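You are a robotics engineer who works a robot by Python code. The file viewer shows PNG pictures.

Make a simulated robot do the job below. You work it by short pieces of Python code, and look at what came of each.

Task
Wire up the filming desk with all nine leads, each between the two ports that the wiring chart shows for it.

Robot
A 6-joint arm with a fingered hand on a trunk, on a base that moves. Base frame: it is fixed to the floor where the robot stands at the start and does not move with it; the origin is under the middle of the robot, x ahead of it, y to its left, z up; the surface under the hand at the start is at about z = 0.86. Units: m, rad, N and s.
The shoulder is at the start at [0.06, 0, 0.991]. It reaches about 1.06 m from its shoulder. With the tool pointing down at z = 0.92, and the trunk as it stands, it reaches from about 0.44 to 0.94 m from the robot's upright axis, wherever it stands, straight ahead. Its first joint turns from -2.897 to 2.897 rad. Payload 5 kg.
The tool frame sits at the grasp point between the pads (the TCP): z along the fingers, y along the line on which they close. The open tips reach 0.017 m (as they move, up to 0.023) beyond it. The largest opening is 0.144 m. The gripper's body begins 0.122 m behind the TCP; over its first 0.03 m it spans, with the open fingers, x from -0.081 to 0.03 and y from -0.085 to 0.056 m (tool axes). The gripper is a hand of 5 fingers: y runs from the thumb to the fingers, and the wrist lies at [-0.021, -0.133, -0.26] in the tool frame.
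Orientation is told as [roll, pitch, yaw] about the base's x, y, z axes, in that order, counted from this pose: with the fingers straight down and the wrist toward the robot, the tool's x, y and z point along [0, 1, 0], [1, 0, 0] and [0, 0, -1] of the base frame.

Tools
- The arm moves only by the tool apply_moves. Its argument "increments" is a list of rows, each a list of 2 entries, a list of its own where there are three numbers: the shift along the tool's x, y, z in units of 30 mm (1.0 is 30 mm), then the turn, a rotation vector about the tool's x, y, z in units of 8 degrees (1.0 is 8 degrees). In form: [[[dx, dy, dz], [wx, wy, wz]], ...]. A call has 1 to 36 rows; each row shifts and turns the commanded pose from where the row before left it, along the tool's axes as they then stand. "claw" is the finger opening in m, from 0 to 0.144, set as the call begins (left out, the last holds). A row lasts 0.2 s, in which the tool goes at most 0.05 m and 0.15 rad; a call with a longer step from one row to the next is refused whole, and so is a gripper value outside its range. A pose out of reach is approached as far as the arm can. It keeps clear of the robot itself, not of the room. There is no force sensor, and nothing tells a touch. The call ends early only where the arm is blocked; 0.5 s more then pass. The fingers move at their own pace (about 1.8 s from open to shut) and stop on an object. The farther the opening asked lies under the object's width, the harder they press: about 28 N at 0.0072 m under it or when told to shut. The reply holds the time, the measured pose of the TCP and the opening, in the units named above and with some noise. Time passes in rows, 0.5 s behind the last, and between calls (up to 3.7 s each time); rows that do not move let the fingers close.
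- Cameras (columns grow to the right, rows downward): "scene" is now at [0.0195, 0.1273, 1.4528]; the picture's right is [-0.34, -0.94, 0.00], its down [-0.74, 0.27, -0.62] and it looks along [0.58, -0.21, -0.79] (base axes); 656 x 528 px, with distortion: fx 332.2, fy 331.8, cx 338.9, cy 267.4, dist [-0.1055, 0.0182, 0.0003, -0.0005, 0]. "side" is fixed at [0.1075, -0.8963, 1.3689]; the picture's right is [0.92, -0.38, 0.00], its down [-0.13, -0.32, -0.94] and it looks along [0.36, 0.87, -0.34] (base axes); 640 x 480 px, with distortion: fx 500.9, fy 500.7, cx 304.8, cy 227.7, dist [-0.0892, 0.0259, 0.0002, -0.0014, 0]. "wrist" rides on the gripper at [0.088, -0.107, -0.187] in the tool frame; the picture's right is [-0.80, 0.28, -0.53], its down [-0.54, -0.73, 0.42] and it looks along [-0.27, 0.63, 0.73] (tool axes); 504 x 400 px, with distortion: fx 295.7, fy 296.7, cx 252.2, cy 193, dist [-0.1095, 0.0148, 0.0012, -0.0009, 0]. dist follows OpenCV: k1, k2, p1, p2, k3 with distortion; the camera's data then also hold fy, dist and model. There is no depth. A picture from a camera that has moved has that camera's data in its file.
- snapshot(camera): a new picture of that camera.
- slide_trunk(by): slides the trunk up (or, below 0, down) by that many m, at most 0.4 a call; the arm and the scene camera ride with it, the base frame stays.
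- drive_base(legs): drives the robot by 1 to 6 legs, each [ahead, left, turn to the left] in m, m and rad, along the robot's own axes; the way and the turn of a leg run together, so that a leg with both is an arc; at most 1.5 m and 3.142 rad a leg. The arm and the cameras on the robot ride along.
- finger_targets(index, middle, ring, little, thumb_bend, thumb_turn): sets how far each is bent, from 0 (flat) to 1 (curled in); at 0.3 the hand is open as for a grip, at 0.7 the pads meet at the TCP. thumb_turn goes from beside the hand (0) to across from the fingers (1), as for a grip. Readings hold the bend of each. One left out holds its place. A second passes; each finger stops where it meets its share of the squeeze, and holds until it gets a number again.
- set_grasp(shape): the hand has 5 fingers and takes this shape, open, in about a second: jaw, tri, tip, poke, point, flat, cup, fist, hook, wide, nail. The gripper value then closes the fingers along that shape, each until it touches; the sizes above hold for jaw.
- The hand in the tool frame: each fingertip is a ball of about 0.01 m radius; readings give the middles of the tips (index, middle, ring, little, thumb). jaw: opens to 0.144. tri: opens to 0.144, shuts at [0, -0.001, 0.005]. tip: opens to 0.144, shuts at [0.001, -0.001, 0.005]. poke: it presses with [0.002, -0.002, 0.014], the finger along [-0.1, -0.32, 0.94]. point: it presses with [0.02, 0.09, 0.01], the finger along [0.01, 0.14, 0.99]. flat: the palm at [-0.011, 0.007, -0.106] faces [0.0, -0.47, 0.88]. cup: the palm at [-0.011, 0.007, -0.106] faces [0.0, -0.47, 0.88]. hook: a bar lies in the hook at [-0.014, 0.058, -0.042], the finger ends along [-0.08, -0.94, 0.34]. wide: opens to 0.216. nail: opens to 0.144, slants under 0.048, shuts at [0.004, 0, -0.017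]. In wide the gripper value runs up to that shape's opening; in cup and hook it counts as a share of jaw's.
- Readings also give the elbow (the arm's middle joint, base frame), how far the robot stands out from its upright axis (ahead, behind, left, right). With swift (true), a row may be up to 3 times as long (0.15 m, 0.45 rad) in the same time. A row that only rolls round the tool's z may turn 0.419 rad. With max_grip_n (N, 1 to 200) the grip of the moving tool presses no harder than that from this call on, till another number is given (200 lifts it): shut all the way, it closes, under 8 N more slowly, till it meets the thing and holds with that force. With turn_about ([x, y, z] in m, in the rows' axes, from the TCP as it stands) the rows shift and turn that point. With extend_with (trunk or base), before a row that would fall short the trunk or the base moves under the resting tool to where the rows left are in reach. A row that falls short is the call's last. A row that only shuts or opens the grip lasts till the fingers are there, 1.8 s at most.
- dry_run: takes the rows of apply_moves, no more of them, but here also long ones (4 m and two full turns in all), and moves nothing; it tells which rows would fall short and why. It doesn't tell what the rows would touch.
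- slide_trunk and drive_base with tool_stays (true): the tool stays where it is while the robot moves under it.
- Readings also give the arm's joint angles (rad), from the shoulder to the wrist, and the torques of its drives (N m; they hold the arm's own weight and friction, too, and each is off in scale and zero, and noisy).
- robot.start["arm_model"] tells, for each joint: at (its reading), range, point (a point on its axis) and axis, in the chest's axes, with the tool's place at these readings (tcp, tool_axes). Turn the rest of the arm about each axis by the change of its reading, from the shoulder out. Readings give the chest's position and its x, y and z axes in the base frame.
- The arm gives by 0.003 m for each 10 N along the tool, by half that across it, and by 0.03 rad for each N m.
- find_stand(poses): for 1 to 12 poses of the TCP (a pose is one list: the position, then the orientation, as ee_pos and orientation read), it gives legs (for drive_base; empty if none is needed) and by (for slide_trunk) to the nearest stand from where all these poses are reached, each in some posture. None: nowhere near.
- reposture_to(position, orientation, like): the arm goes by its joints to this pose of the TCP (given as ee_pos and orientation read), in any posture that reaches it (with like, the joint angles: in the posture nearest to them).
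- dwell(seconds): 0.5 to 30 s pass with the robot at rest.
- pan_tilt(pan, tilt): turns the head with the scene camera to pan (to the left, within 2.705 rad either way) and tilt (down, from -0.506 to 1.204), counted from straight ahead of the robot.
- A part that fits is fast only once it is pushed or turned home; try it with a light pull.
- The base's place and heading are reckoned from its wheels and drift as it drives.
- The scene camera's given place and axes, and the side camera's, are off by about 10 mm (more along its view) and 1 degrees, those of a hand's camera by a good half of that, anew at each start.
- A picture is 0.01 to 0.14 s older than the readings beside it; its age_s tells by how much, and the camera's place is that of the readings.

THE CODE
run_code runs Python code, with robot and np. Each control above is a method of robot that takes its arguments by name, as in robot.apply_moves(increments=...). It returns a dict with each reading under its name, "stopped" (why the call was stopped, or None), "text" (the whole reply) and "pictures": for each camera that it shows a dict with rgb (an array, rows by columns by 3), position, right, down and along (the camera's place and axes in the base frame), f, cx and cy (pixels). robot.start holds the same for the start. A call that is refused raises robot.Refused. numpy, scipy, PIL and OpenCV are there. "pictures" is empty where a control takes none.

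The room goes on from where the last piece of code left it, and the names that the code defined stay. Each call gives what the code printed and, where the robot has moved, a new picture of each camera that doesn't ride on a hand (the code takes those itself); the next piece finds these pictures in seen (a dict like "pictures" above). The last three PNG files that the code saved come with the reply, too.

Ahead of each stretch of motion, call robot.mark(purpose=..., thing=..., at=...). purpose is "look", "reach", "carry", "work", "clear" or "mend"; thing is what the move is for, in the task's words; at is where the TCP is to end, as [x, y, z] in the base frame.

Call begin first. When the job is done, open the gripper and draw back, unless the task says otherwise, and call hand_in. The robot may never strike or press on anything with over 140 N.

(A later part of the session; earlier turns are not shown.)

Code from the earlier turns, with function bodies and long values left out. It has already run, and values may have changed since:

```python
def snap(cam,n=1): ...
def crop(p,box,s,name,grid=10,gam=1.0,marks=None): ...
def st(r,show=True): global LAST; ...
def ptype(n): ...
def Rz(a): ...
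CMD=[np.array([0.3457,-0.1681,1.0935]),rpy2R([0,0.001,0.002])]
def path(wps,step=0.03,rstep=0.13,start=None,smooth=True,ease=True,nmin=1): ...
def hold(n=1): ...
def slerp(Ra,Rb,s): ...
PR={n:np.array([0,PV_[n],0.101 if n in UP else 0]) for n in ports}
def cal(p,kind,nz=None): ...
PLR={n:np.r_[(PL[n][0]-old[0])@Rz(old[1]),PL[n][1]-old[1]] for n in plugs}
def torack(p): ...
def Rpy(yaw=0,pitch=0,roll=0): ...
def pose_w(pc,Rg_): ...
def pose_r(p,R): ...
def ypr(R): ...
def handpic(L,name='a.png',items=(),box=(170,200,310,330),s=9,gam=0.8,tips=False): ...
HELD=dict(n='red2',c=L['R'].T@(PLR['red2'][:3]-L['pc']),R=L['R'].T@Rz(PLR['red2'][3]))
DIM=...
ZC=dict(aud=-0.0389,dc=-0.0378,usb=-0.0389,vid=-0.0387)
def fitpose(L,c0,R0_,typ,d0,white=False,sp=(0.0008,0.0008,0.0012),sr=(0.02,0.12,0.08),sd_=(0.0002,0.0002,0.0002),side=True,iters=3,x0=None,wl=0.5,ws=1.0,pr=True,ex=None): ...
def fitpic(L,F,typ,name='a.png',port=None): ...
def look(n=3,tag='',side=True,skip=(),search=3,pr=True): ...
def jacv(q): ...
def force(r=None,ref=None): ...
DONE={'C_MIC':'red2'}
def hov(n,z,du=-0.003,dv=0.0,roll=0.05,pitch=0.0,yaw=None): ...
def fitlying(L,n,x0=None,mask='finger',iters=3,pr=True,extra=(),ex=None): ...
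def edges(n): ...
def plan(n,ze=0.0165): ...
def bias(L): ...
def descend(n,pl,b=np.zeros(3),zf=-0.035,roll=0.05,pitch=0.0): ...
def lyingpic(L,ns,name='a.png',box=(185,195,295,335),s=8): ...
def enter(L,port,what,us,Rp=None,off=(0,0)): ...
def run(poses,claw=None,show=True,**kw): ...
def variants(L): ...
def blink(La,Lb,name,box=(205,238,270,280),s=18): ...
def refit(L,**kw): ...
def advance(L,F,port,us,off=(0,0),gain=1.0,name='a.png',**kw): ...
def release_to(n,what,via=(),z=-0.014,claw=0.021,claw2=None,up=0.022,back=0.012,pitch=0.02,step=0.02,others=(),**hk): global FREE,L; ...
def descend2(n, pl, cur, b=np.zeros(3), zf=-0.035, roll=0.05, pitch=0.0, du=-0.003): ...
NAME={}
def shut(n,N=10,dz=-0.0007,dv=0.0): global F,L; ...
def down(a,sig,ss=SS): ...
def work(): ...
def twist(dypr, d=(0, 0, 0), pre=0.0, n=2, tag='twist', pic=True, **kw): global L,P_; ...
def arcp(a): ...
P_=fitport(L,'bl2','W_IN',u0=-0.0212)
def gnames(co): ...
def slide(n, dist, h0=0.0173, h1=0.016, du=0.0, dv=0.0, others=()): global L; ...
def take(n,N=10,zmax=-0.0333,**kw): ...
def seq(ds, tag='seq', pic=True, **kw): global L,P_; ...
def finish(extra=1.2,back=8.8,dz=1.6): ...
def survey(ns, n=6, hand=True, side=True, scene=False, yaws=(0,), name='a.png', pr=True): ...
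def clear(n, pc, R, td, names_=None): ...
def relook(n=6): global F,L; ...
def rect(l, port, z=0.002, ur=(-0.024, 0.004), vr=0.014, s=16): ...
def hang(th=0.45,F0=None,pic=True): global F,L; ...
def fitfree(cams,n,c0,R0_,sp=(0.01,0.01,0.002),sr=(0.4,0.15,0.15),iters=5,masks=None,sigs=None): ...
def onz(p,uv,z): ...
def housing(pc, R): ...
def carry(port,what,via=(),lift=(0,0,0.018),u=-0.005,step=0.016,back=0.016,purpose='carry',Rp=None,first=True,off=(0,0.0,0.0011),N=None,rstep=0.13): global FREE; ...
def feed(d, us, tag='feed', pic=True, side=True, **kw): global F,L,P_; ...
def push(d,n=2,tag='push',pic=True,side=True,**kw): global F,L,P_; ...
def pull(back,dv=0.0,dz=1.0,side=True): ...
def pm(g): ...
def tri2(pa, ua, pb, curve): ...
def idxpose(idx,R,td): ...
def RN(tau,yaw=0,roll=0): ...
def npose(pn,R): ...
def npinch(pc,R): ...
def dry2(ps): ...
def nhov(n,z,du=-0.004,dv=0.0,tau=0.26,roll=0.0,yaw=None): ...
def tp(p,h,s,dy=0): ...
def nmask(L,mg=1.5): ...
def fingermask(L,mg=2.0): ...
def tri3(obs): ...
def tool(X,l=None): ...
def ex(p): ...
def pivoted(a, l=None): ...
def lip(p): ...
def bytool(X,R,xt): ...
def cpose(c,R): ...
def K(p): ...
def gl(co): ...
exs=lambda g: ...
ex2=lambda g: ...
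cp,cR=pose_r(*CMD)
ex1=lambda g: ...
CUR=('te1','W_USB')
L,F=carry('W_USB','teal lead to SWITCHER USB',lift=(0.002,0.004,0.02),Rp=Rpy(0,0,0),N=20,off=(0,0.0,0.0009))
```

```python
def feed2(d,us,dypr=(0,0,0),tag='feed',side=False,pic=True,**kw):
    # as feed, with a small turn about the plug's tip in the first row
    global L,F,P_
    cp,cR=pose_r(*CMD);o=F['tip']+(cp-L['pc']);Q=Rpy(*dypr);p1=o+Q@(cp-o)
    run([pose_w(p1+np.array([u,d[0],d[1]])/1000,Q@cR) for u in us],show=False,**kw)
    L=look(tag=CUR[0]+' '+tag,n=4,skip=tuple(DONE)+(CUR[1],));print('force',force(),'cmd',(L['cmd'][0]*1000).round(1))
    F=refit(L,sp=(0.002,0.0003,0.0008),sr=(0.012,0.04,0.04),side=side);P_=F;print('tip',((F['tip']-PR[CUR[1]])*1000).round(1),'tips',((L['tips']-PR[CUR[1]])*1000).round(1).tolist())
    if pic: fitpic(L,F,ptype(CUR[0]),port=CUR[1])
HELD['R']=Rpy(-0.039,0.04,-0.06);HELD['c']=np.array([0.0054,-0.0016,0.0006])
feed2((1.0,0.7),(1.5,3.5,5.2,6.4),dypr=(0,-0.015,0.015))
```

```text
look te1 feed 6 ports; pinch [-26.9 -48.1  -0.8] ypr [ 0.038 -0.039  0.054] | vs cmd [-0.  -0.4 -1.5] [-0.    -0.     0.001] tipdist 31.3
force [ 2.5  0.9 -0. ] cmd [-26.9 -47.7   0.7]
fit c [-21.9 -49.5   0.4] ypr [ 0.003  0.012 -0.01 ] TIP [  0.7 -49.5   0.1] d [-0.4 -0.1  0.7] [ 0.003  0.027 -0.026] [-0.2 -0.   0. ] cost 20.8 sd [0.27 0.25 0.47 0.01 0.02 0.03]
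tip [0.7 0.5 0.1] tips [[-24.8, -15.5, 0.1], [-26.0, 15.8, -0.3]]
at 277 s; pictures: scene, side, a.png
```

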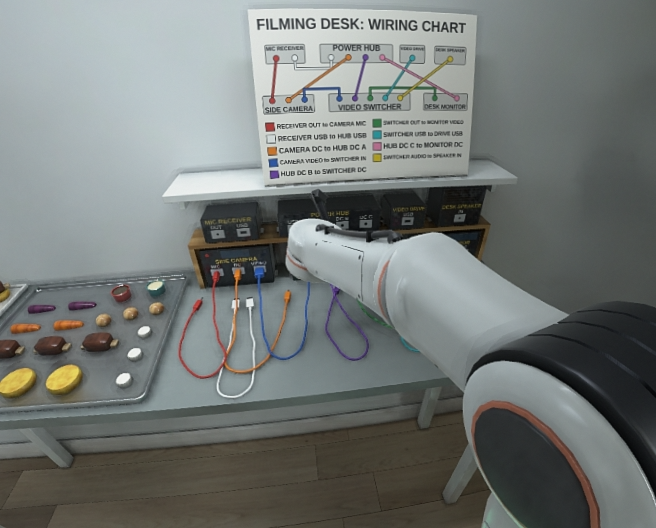

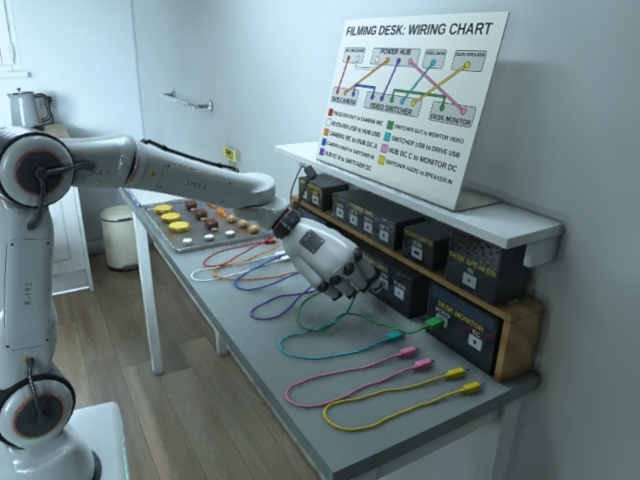

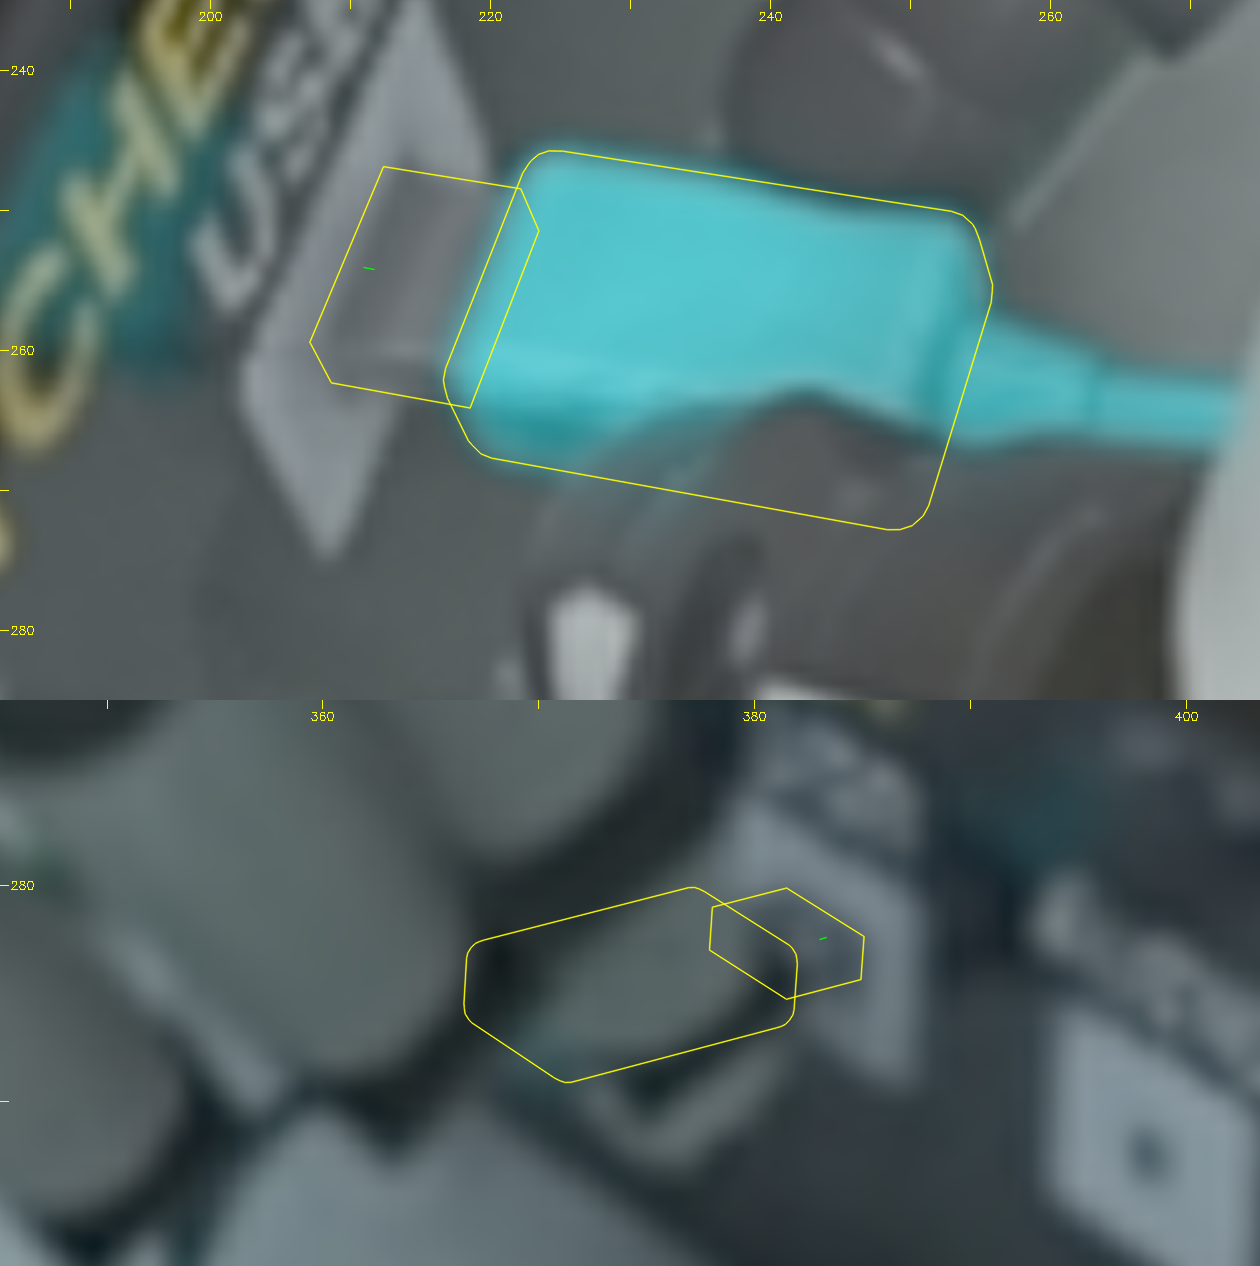

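```python
work();push((3.5,-0.5,0.0),n=3,side=False,claw=0.0,max_grip_n=24)
F=refit(L,sp=(0.002,0.0003,0.0008),sr=(0.03,0.06,0.04),side=False);print('tip',((F['tip']-PR[CUR[1]])*1000).round(1))
```

```text
look te1 push 6 ports; pinch [-24.3 -49.1  -0.4] ypr [ 0.037 -0.037  0.053] | vs cmd [-0.9 -0.9 -1.1] [-0.001  0.001  0.001] tipdist 32.0
force [6.9 1.  0.3] cmd [-23.4 -48.2   0.7]
in port W_USB gap mm 6.49 ypr [ 0.049  0.033 -0.021] off [ 0.1 -0.1] cost 20.9
plug in hand mm [ 3.9 -1.5  0.8] tips [[-1.9, -15.9, 0.1], [-5.5, 15.8, -0.1]]
fit c [-20.2 -50.5   0.6] ypr [ 0.031  0.068 -0.013] TIP [  2.3 -49.8  -0.9] d [-1.2 -0.1  0.6] [ 0.031  0.082 -0.028] [-0.3 -0.1  0. ] cost 27.8 sd [0.3  0.25 0.47 0.02 0.03 0.03]
tip [ 2.3  0.2 -0.9]
at 281 s; pictures: scene, side, a.png
```

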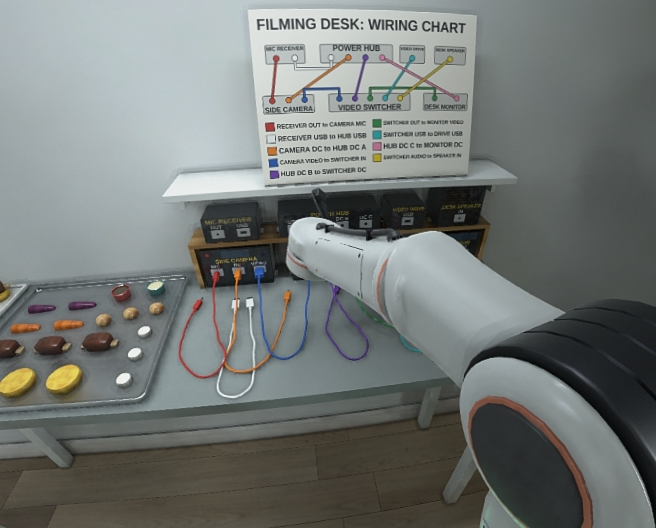

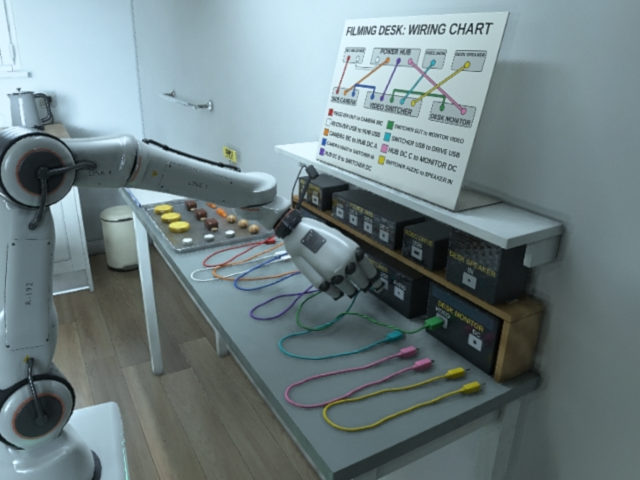

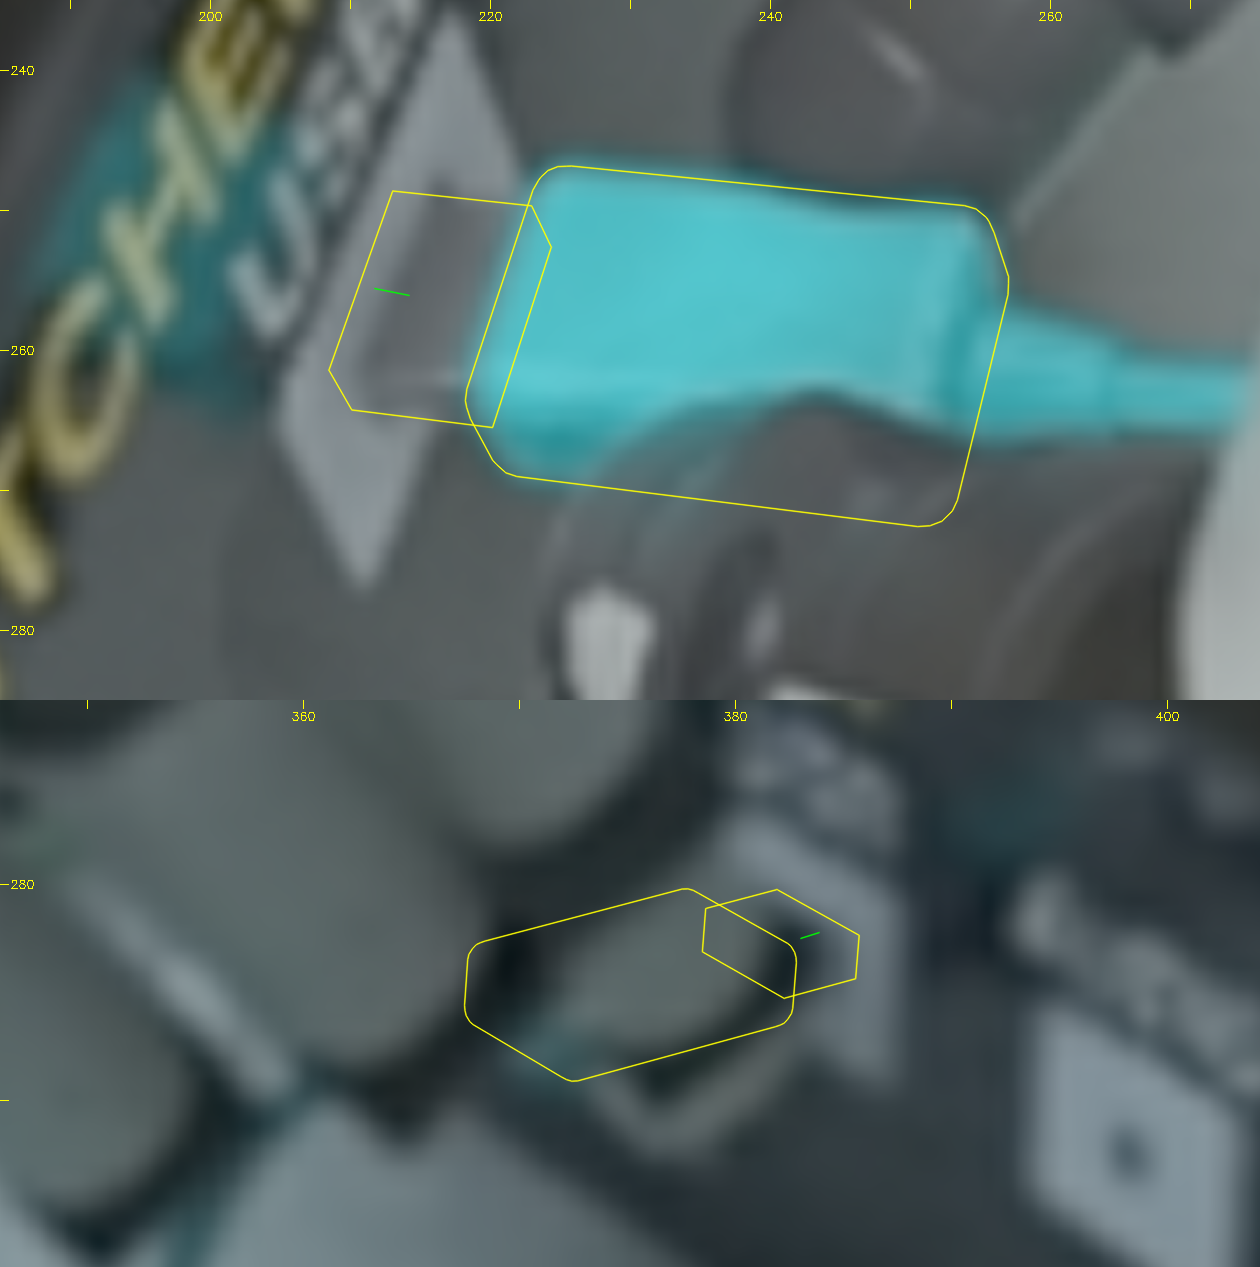

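```python
push((6,1.4,-0.8),n=3,side=False)
```

```text
look te1 push 6 ports; pinch [-21.4 -48.6  -0.8] ypr [ 0.033 -0.036  0.053] | vs cmd [-4.  -1.8 -0.8] [-0.005  0.003  0.001] tipdist 31.8
force [13.2  3.1 -0.3] cmd [-17.4 -46.8  -0.1]
in port W_USB gap mm 4.07 ypr [0.031 0.013 0.006] off [ 0.1 -0.1] cost 37.0
plug in hand mm [ 3.4 -1.7  0.9] tips [[-1.4, -15.8, -0.1], [-5.2, 15.8, -0.8]]
at 285 s; pictures: scene, side, a.png
```

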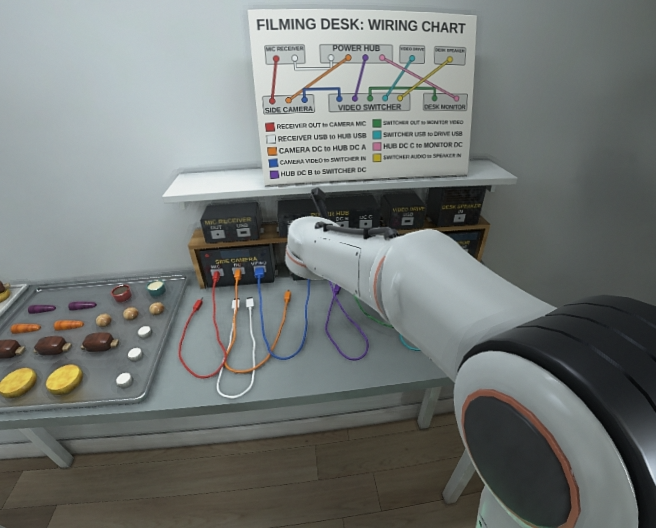

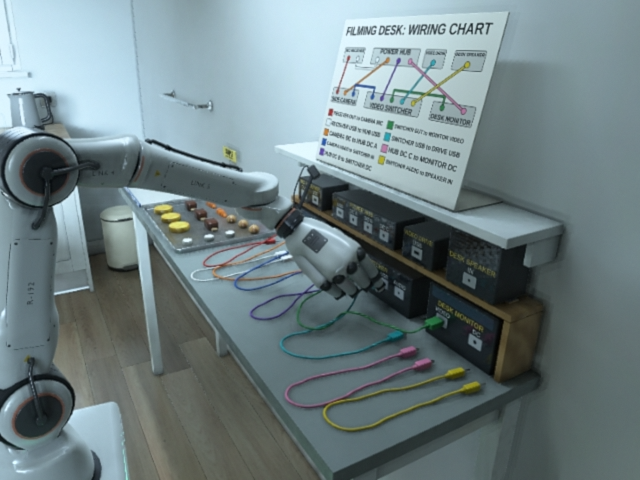

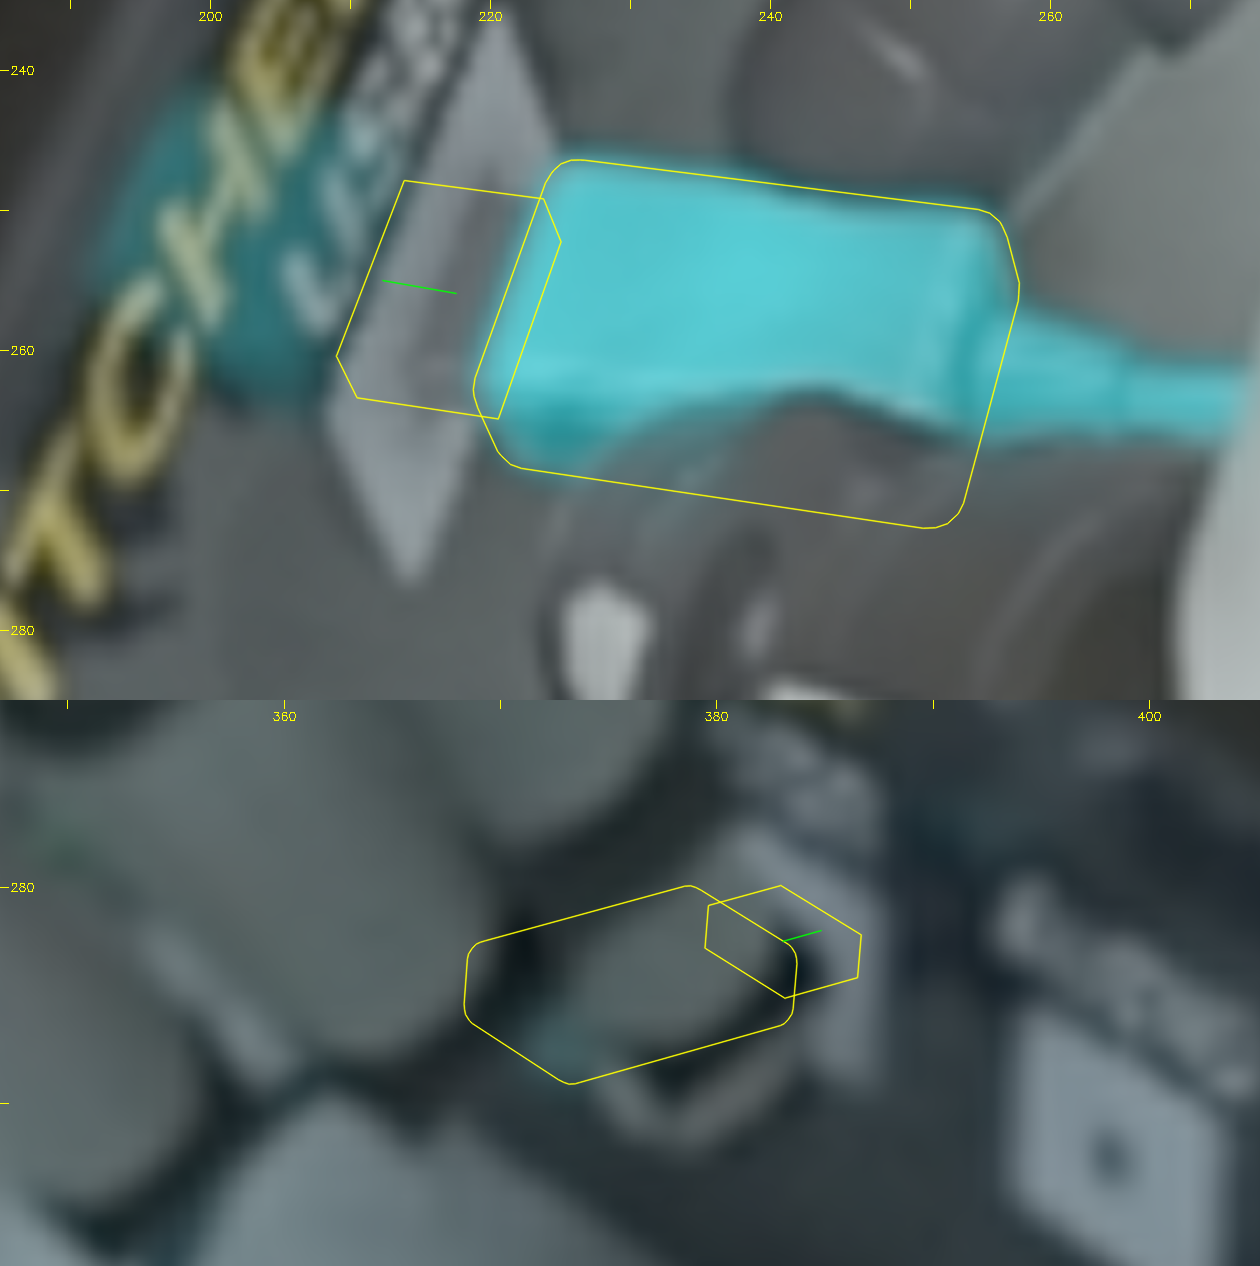

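```python
push((6,0.2,-0.3),n=3,side=False)
```

```text
look te1 push 6 ports; pinch [-17.  -48.2  -0.8] ypr [ 0.033 -0.035  0.054] | vs cmd [-5.7 -1.6 -0.4] [-0.004  0.004  0.001] tipdist 31.3
force [17.5  0.9  0.4] cmd [-11.4 -46.6  -0.4]
in port W_USB gap mm 0.08 ypr [0.007 0.002 0.023] off [ 0.3 -0.3] cost 53.2
plug in hand mm [ 3.1 -1.6  0.5] tips [[-1.1, -15.8, 0.3], [-3.1, 15.4, 0.5]]
at 286 s; pictures: scene, side, a.png
```

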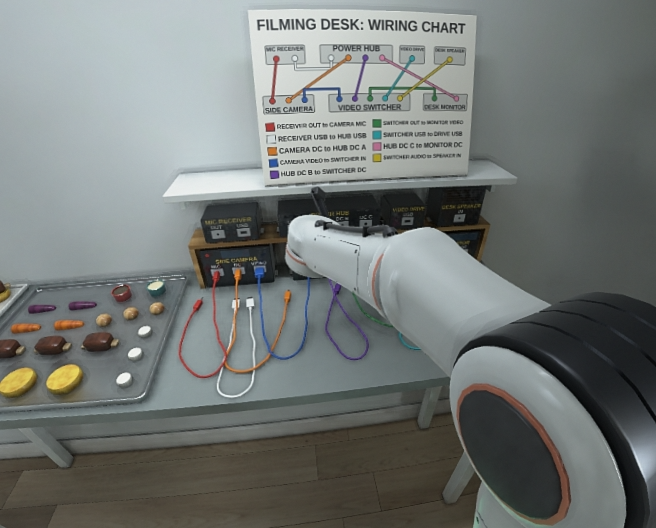

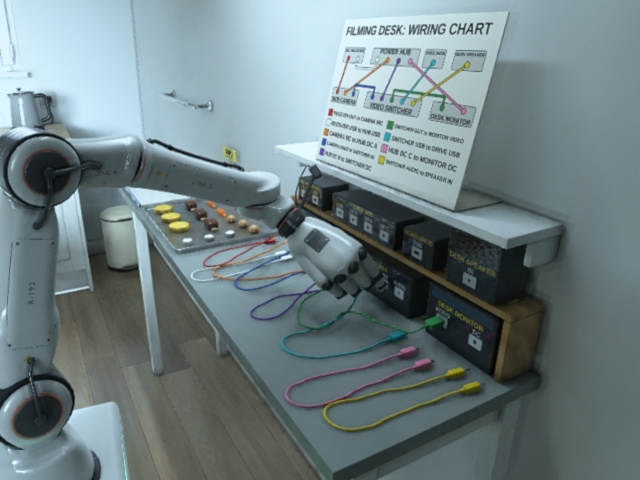

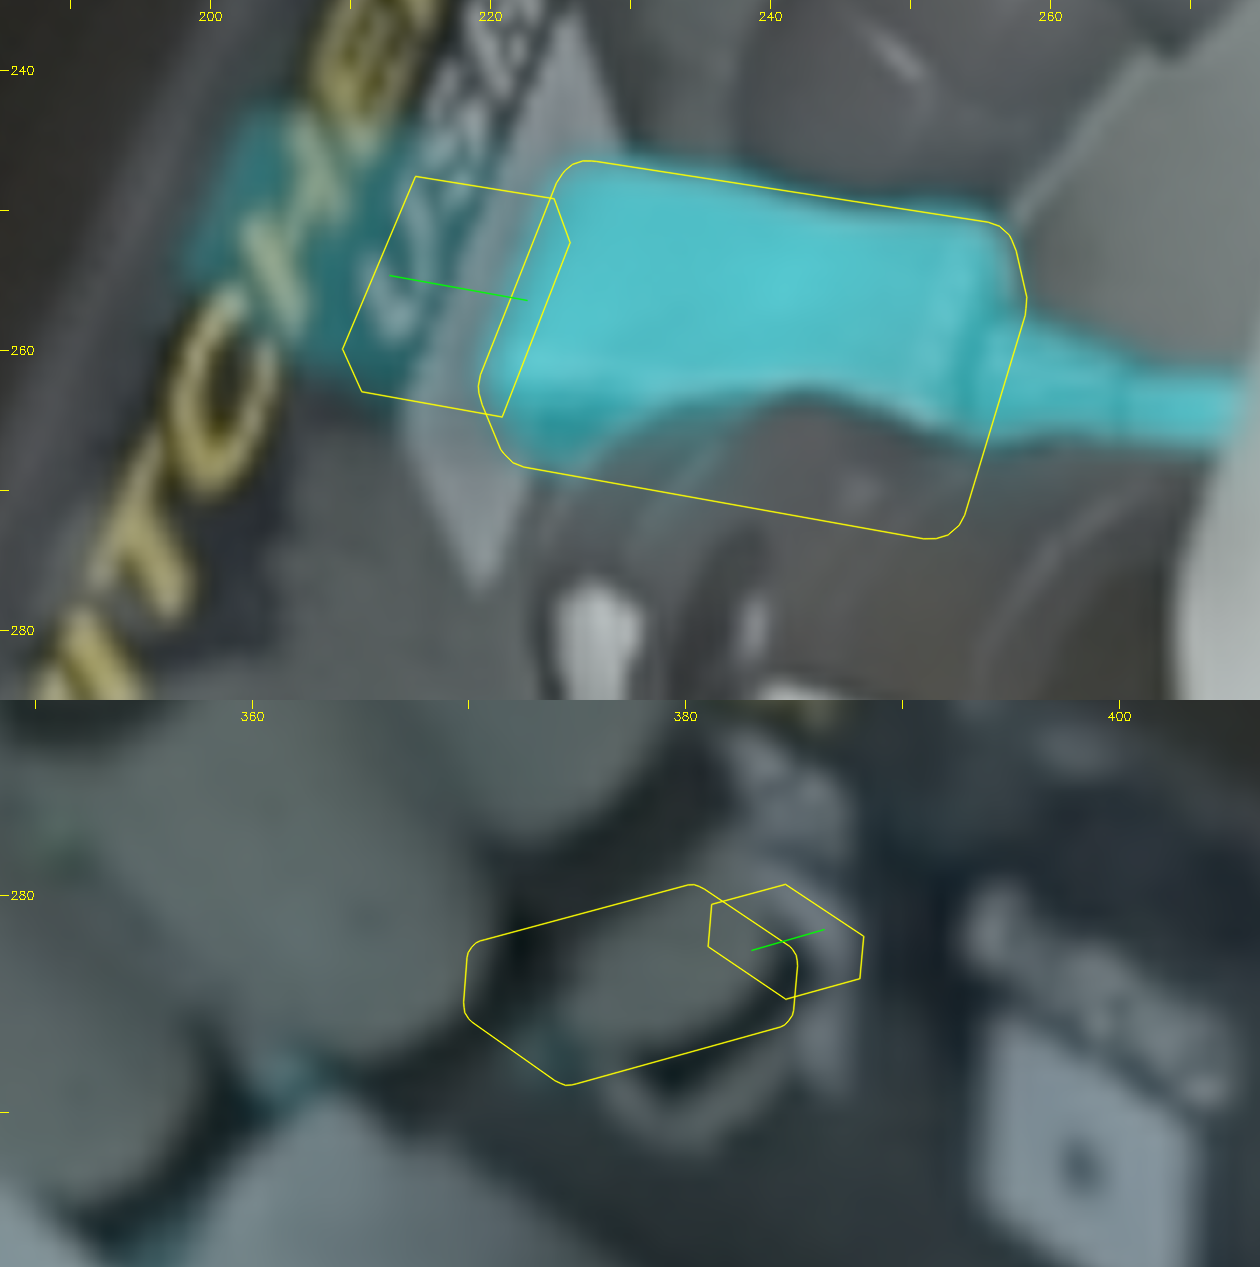

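```python
pull(9.5,dv=-1.3,dz=0.8,side=False)
S=survey((),scene=True)
crop(S['side'],(250,270,500,440),6,'b.png',gam=0.7);
```

```text
look te1 pull 6 ports; pinch [-18.6 -48.2  -0.8] ypr [ 0.037 -0.04   0.053] | vs cmd [ 2.3 -0.3 -1.2] [-0.    -0.001  0.001] tipdist 31.3
force [-3.   1.3  1.4] cmd [-20.9 -47.9   0.4]
in port W_USB gap mm 0.15 ypr [0.004 0.016 0.01 ] off [ 0.3 -0.3] cost 57.0
plug in hand mm [ 4.5 -1.6  0.7] tips [[-2.5, -15.9, 0.1], [-4.6, 15.4, 0.3]]
at 287 s; pictures: scene, side, a.png, b.png
```

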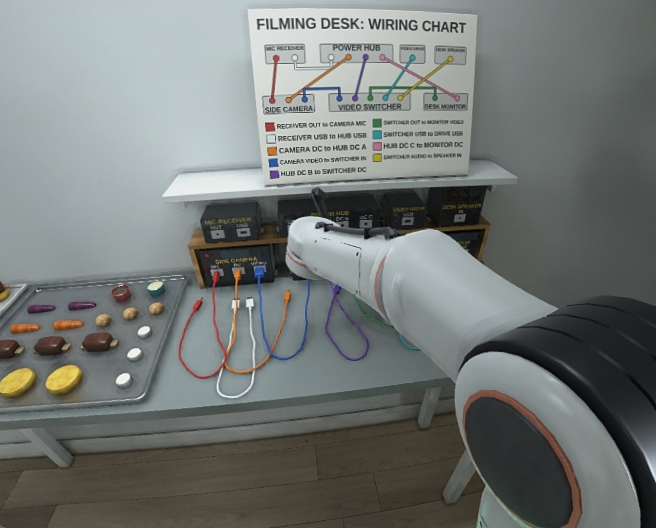

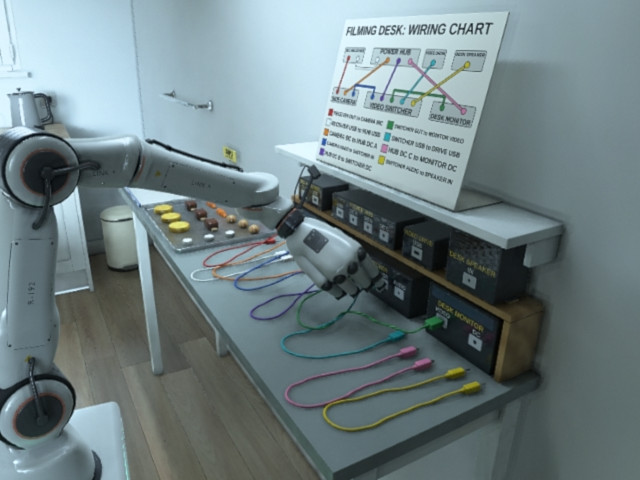

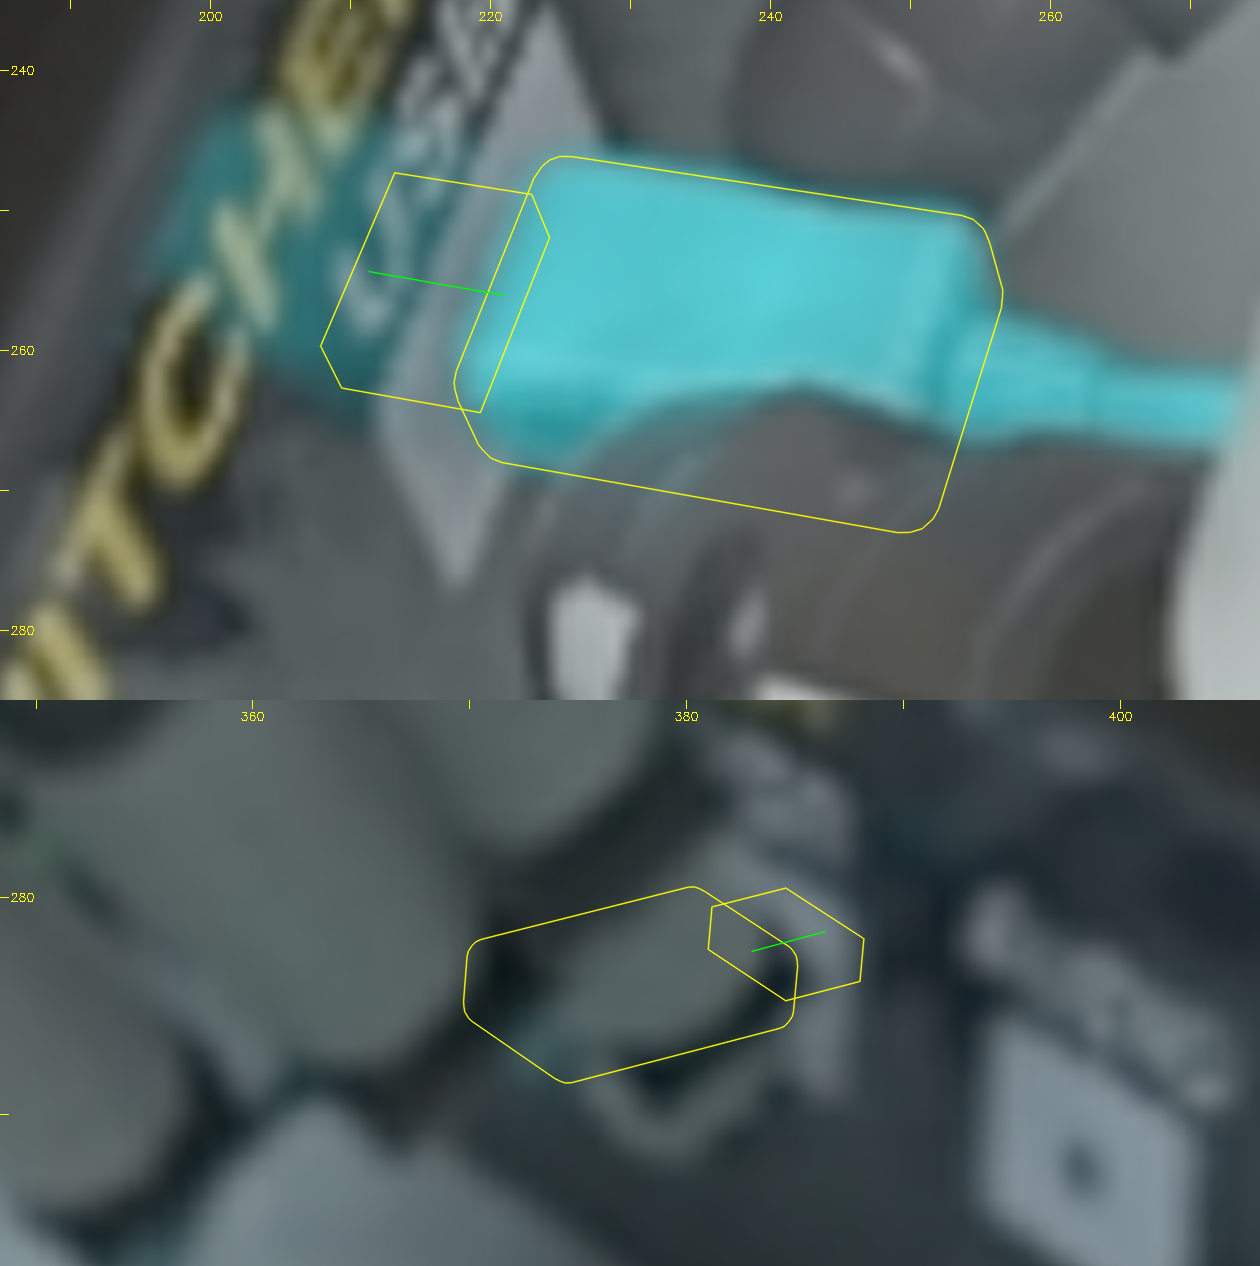

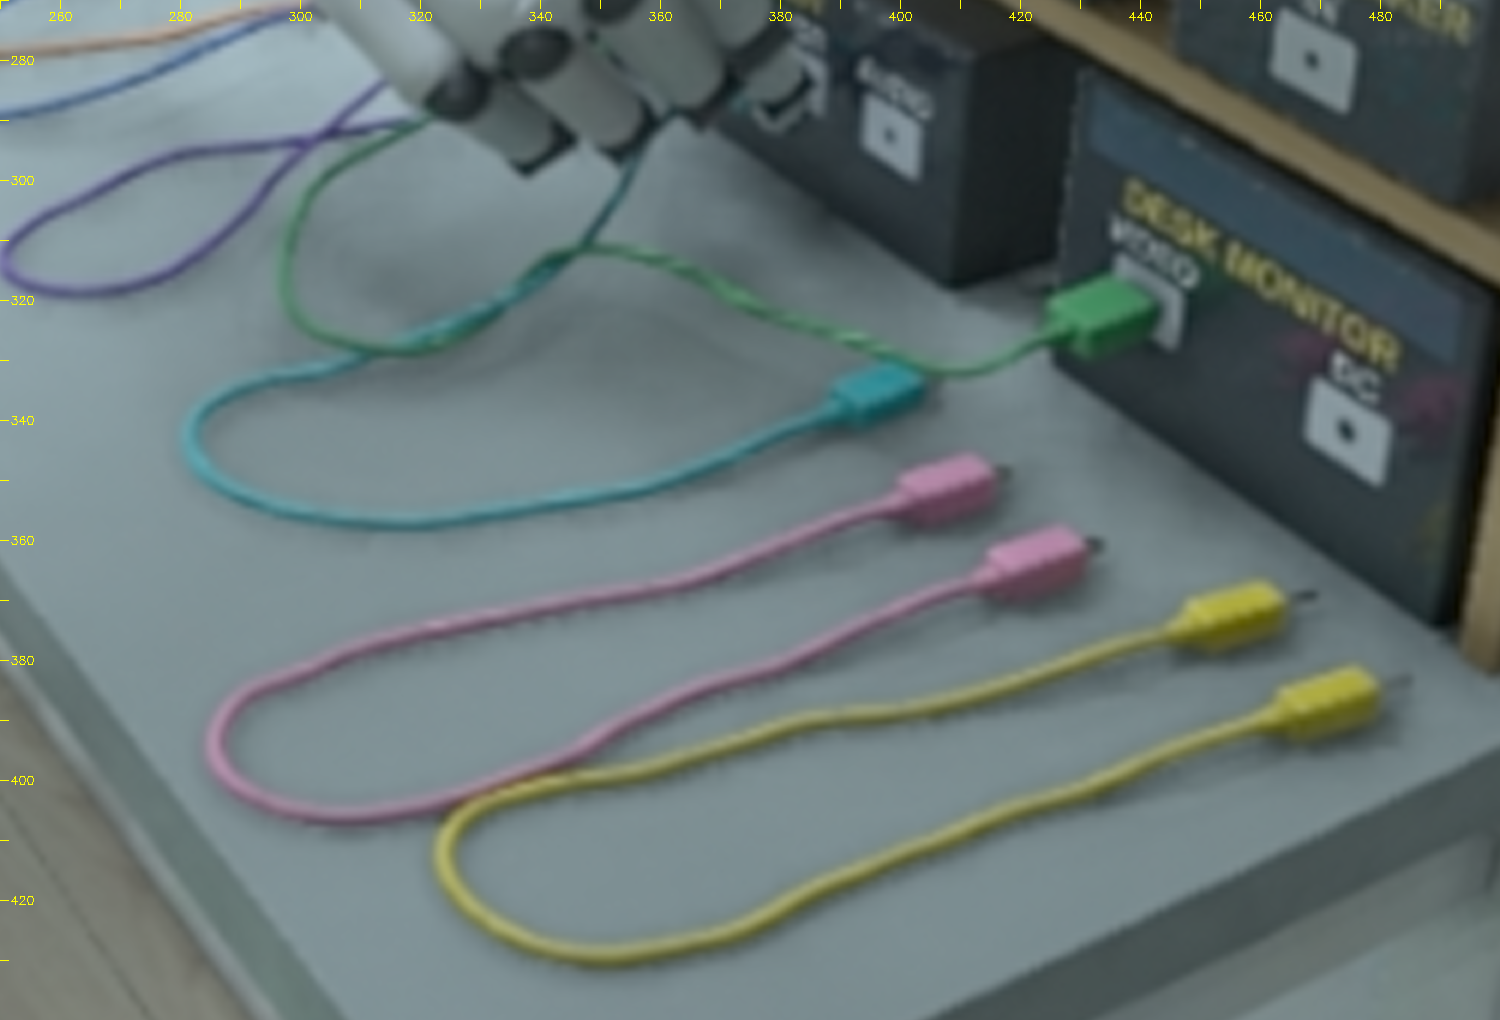

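```python
c,R_=fitfree([S['side']],'te2',np.array([-0.064,-0.173,-0.0389]),Rz(0.15),sp=(0.01,0.01,0.0001),sr=(0.2,0.002,0.002),iters=7)
PLR['te2']=np.r_[c[:2],ZC['usb'],ypr(R_)[0]]
def letgo(claw=0.02):
    cp,cR=pose_r(*CMD);port=CUR[1];DONE[port]=CUR[0];HELD.clear()
    robot.mark(purpose='clear',thing='let go of the plug in '+port,at=pose_w(cp+[-0.015,0,0.024],cR)[0].tolist())
    run([pose_w(cp+[0.0015,0,0.0],cR)],claw=claw,show=False,max_grip_n=20)
    return cp,cR
cp,cR=letgo()
Rn=RN(0.3,0.35);E=(np.array([-0.092,-0.180,0.012]),Rn)
robot.mark(purpose='reach',thing=NAME['te2'],at=pose_w(*nhov('te2',-0.0366,tau=0.25,yaw=0.35))[0].tolist())
ps=path([pose_w(cp+[-0.012,-0.001,0.022],cR),pose_w(np.array([-0.062,-0.10,0.034]),slerp(cR,Rn,0.35)),pose_w(*E)],step=0.022,rstep=0.12)
print(len(ps),[housing(*pose_r(*p)) for p in ps]);assert min(housing(*pose_r(*p)) for p in ps)>6
run(ps,show=False)
st(robot.set_grasp(shape='nail'),False);FREE=LAST
L=look(tag='te2 nail wide',n=4,skip=tuple(DONE));print((L['tips']*1000).round(1).tolist())
PLR['te2']=fitlying(L,'te2',mask='none',iters=5)
o=handpic(L,'a.png',items=[(PLR[k][:3],Rz(PLR[k][3]),ptype(k)) for k in('te2','pi1')],box=(120,160,340,380),s=5,gam=0.7,tips=True)
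sc=torack(cal(snap('scene',4),'scene'));crop(sc,(330,250,470,370),8,'b.png',gam=0.7)
crop(L['side'],(280,280,460,380),8,'c.png',gam=0.7);
```

```text
te2 c [ -60.  -172.7  -38.9] ypr [ 0.114 -0.    -0.   ] sd [0.86 0.82 0.1  0.04 0.   0.  ] cost/n 0.8
10 [np.float64(48.8), np.float64(57.0), np.float64(61.8), np.float64(67.0), np.float64(71.4), np.float64(69.3), np.float64(66.3), np.float64(63.6), np.float64(61.3), np.float64(59.3)]
look te2 nail wide 4 ports; pinch [ -92.3 -181.3   11.2] ypr [0.408 0.415 0.08 ] | vs cmd [-0.3 -1.3 -0.8] [ 0.003  0.001 -0.002] tipdist 160.5
[[-64.5, -257.2, 12.2], [-120.1, -106.6, 13.3]]
lying te2 [ -61.3 -173.6  -38.9] 0.066 moved [-1.25 -0.91 -0.05] cost/n 1.7
at 301 s; pictures: scene, side, a.png, b.png, c.png
```

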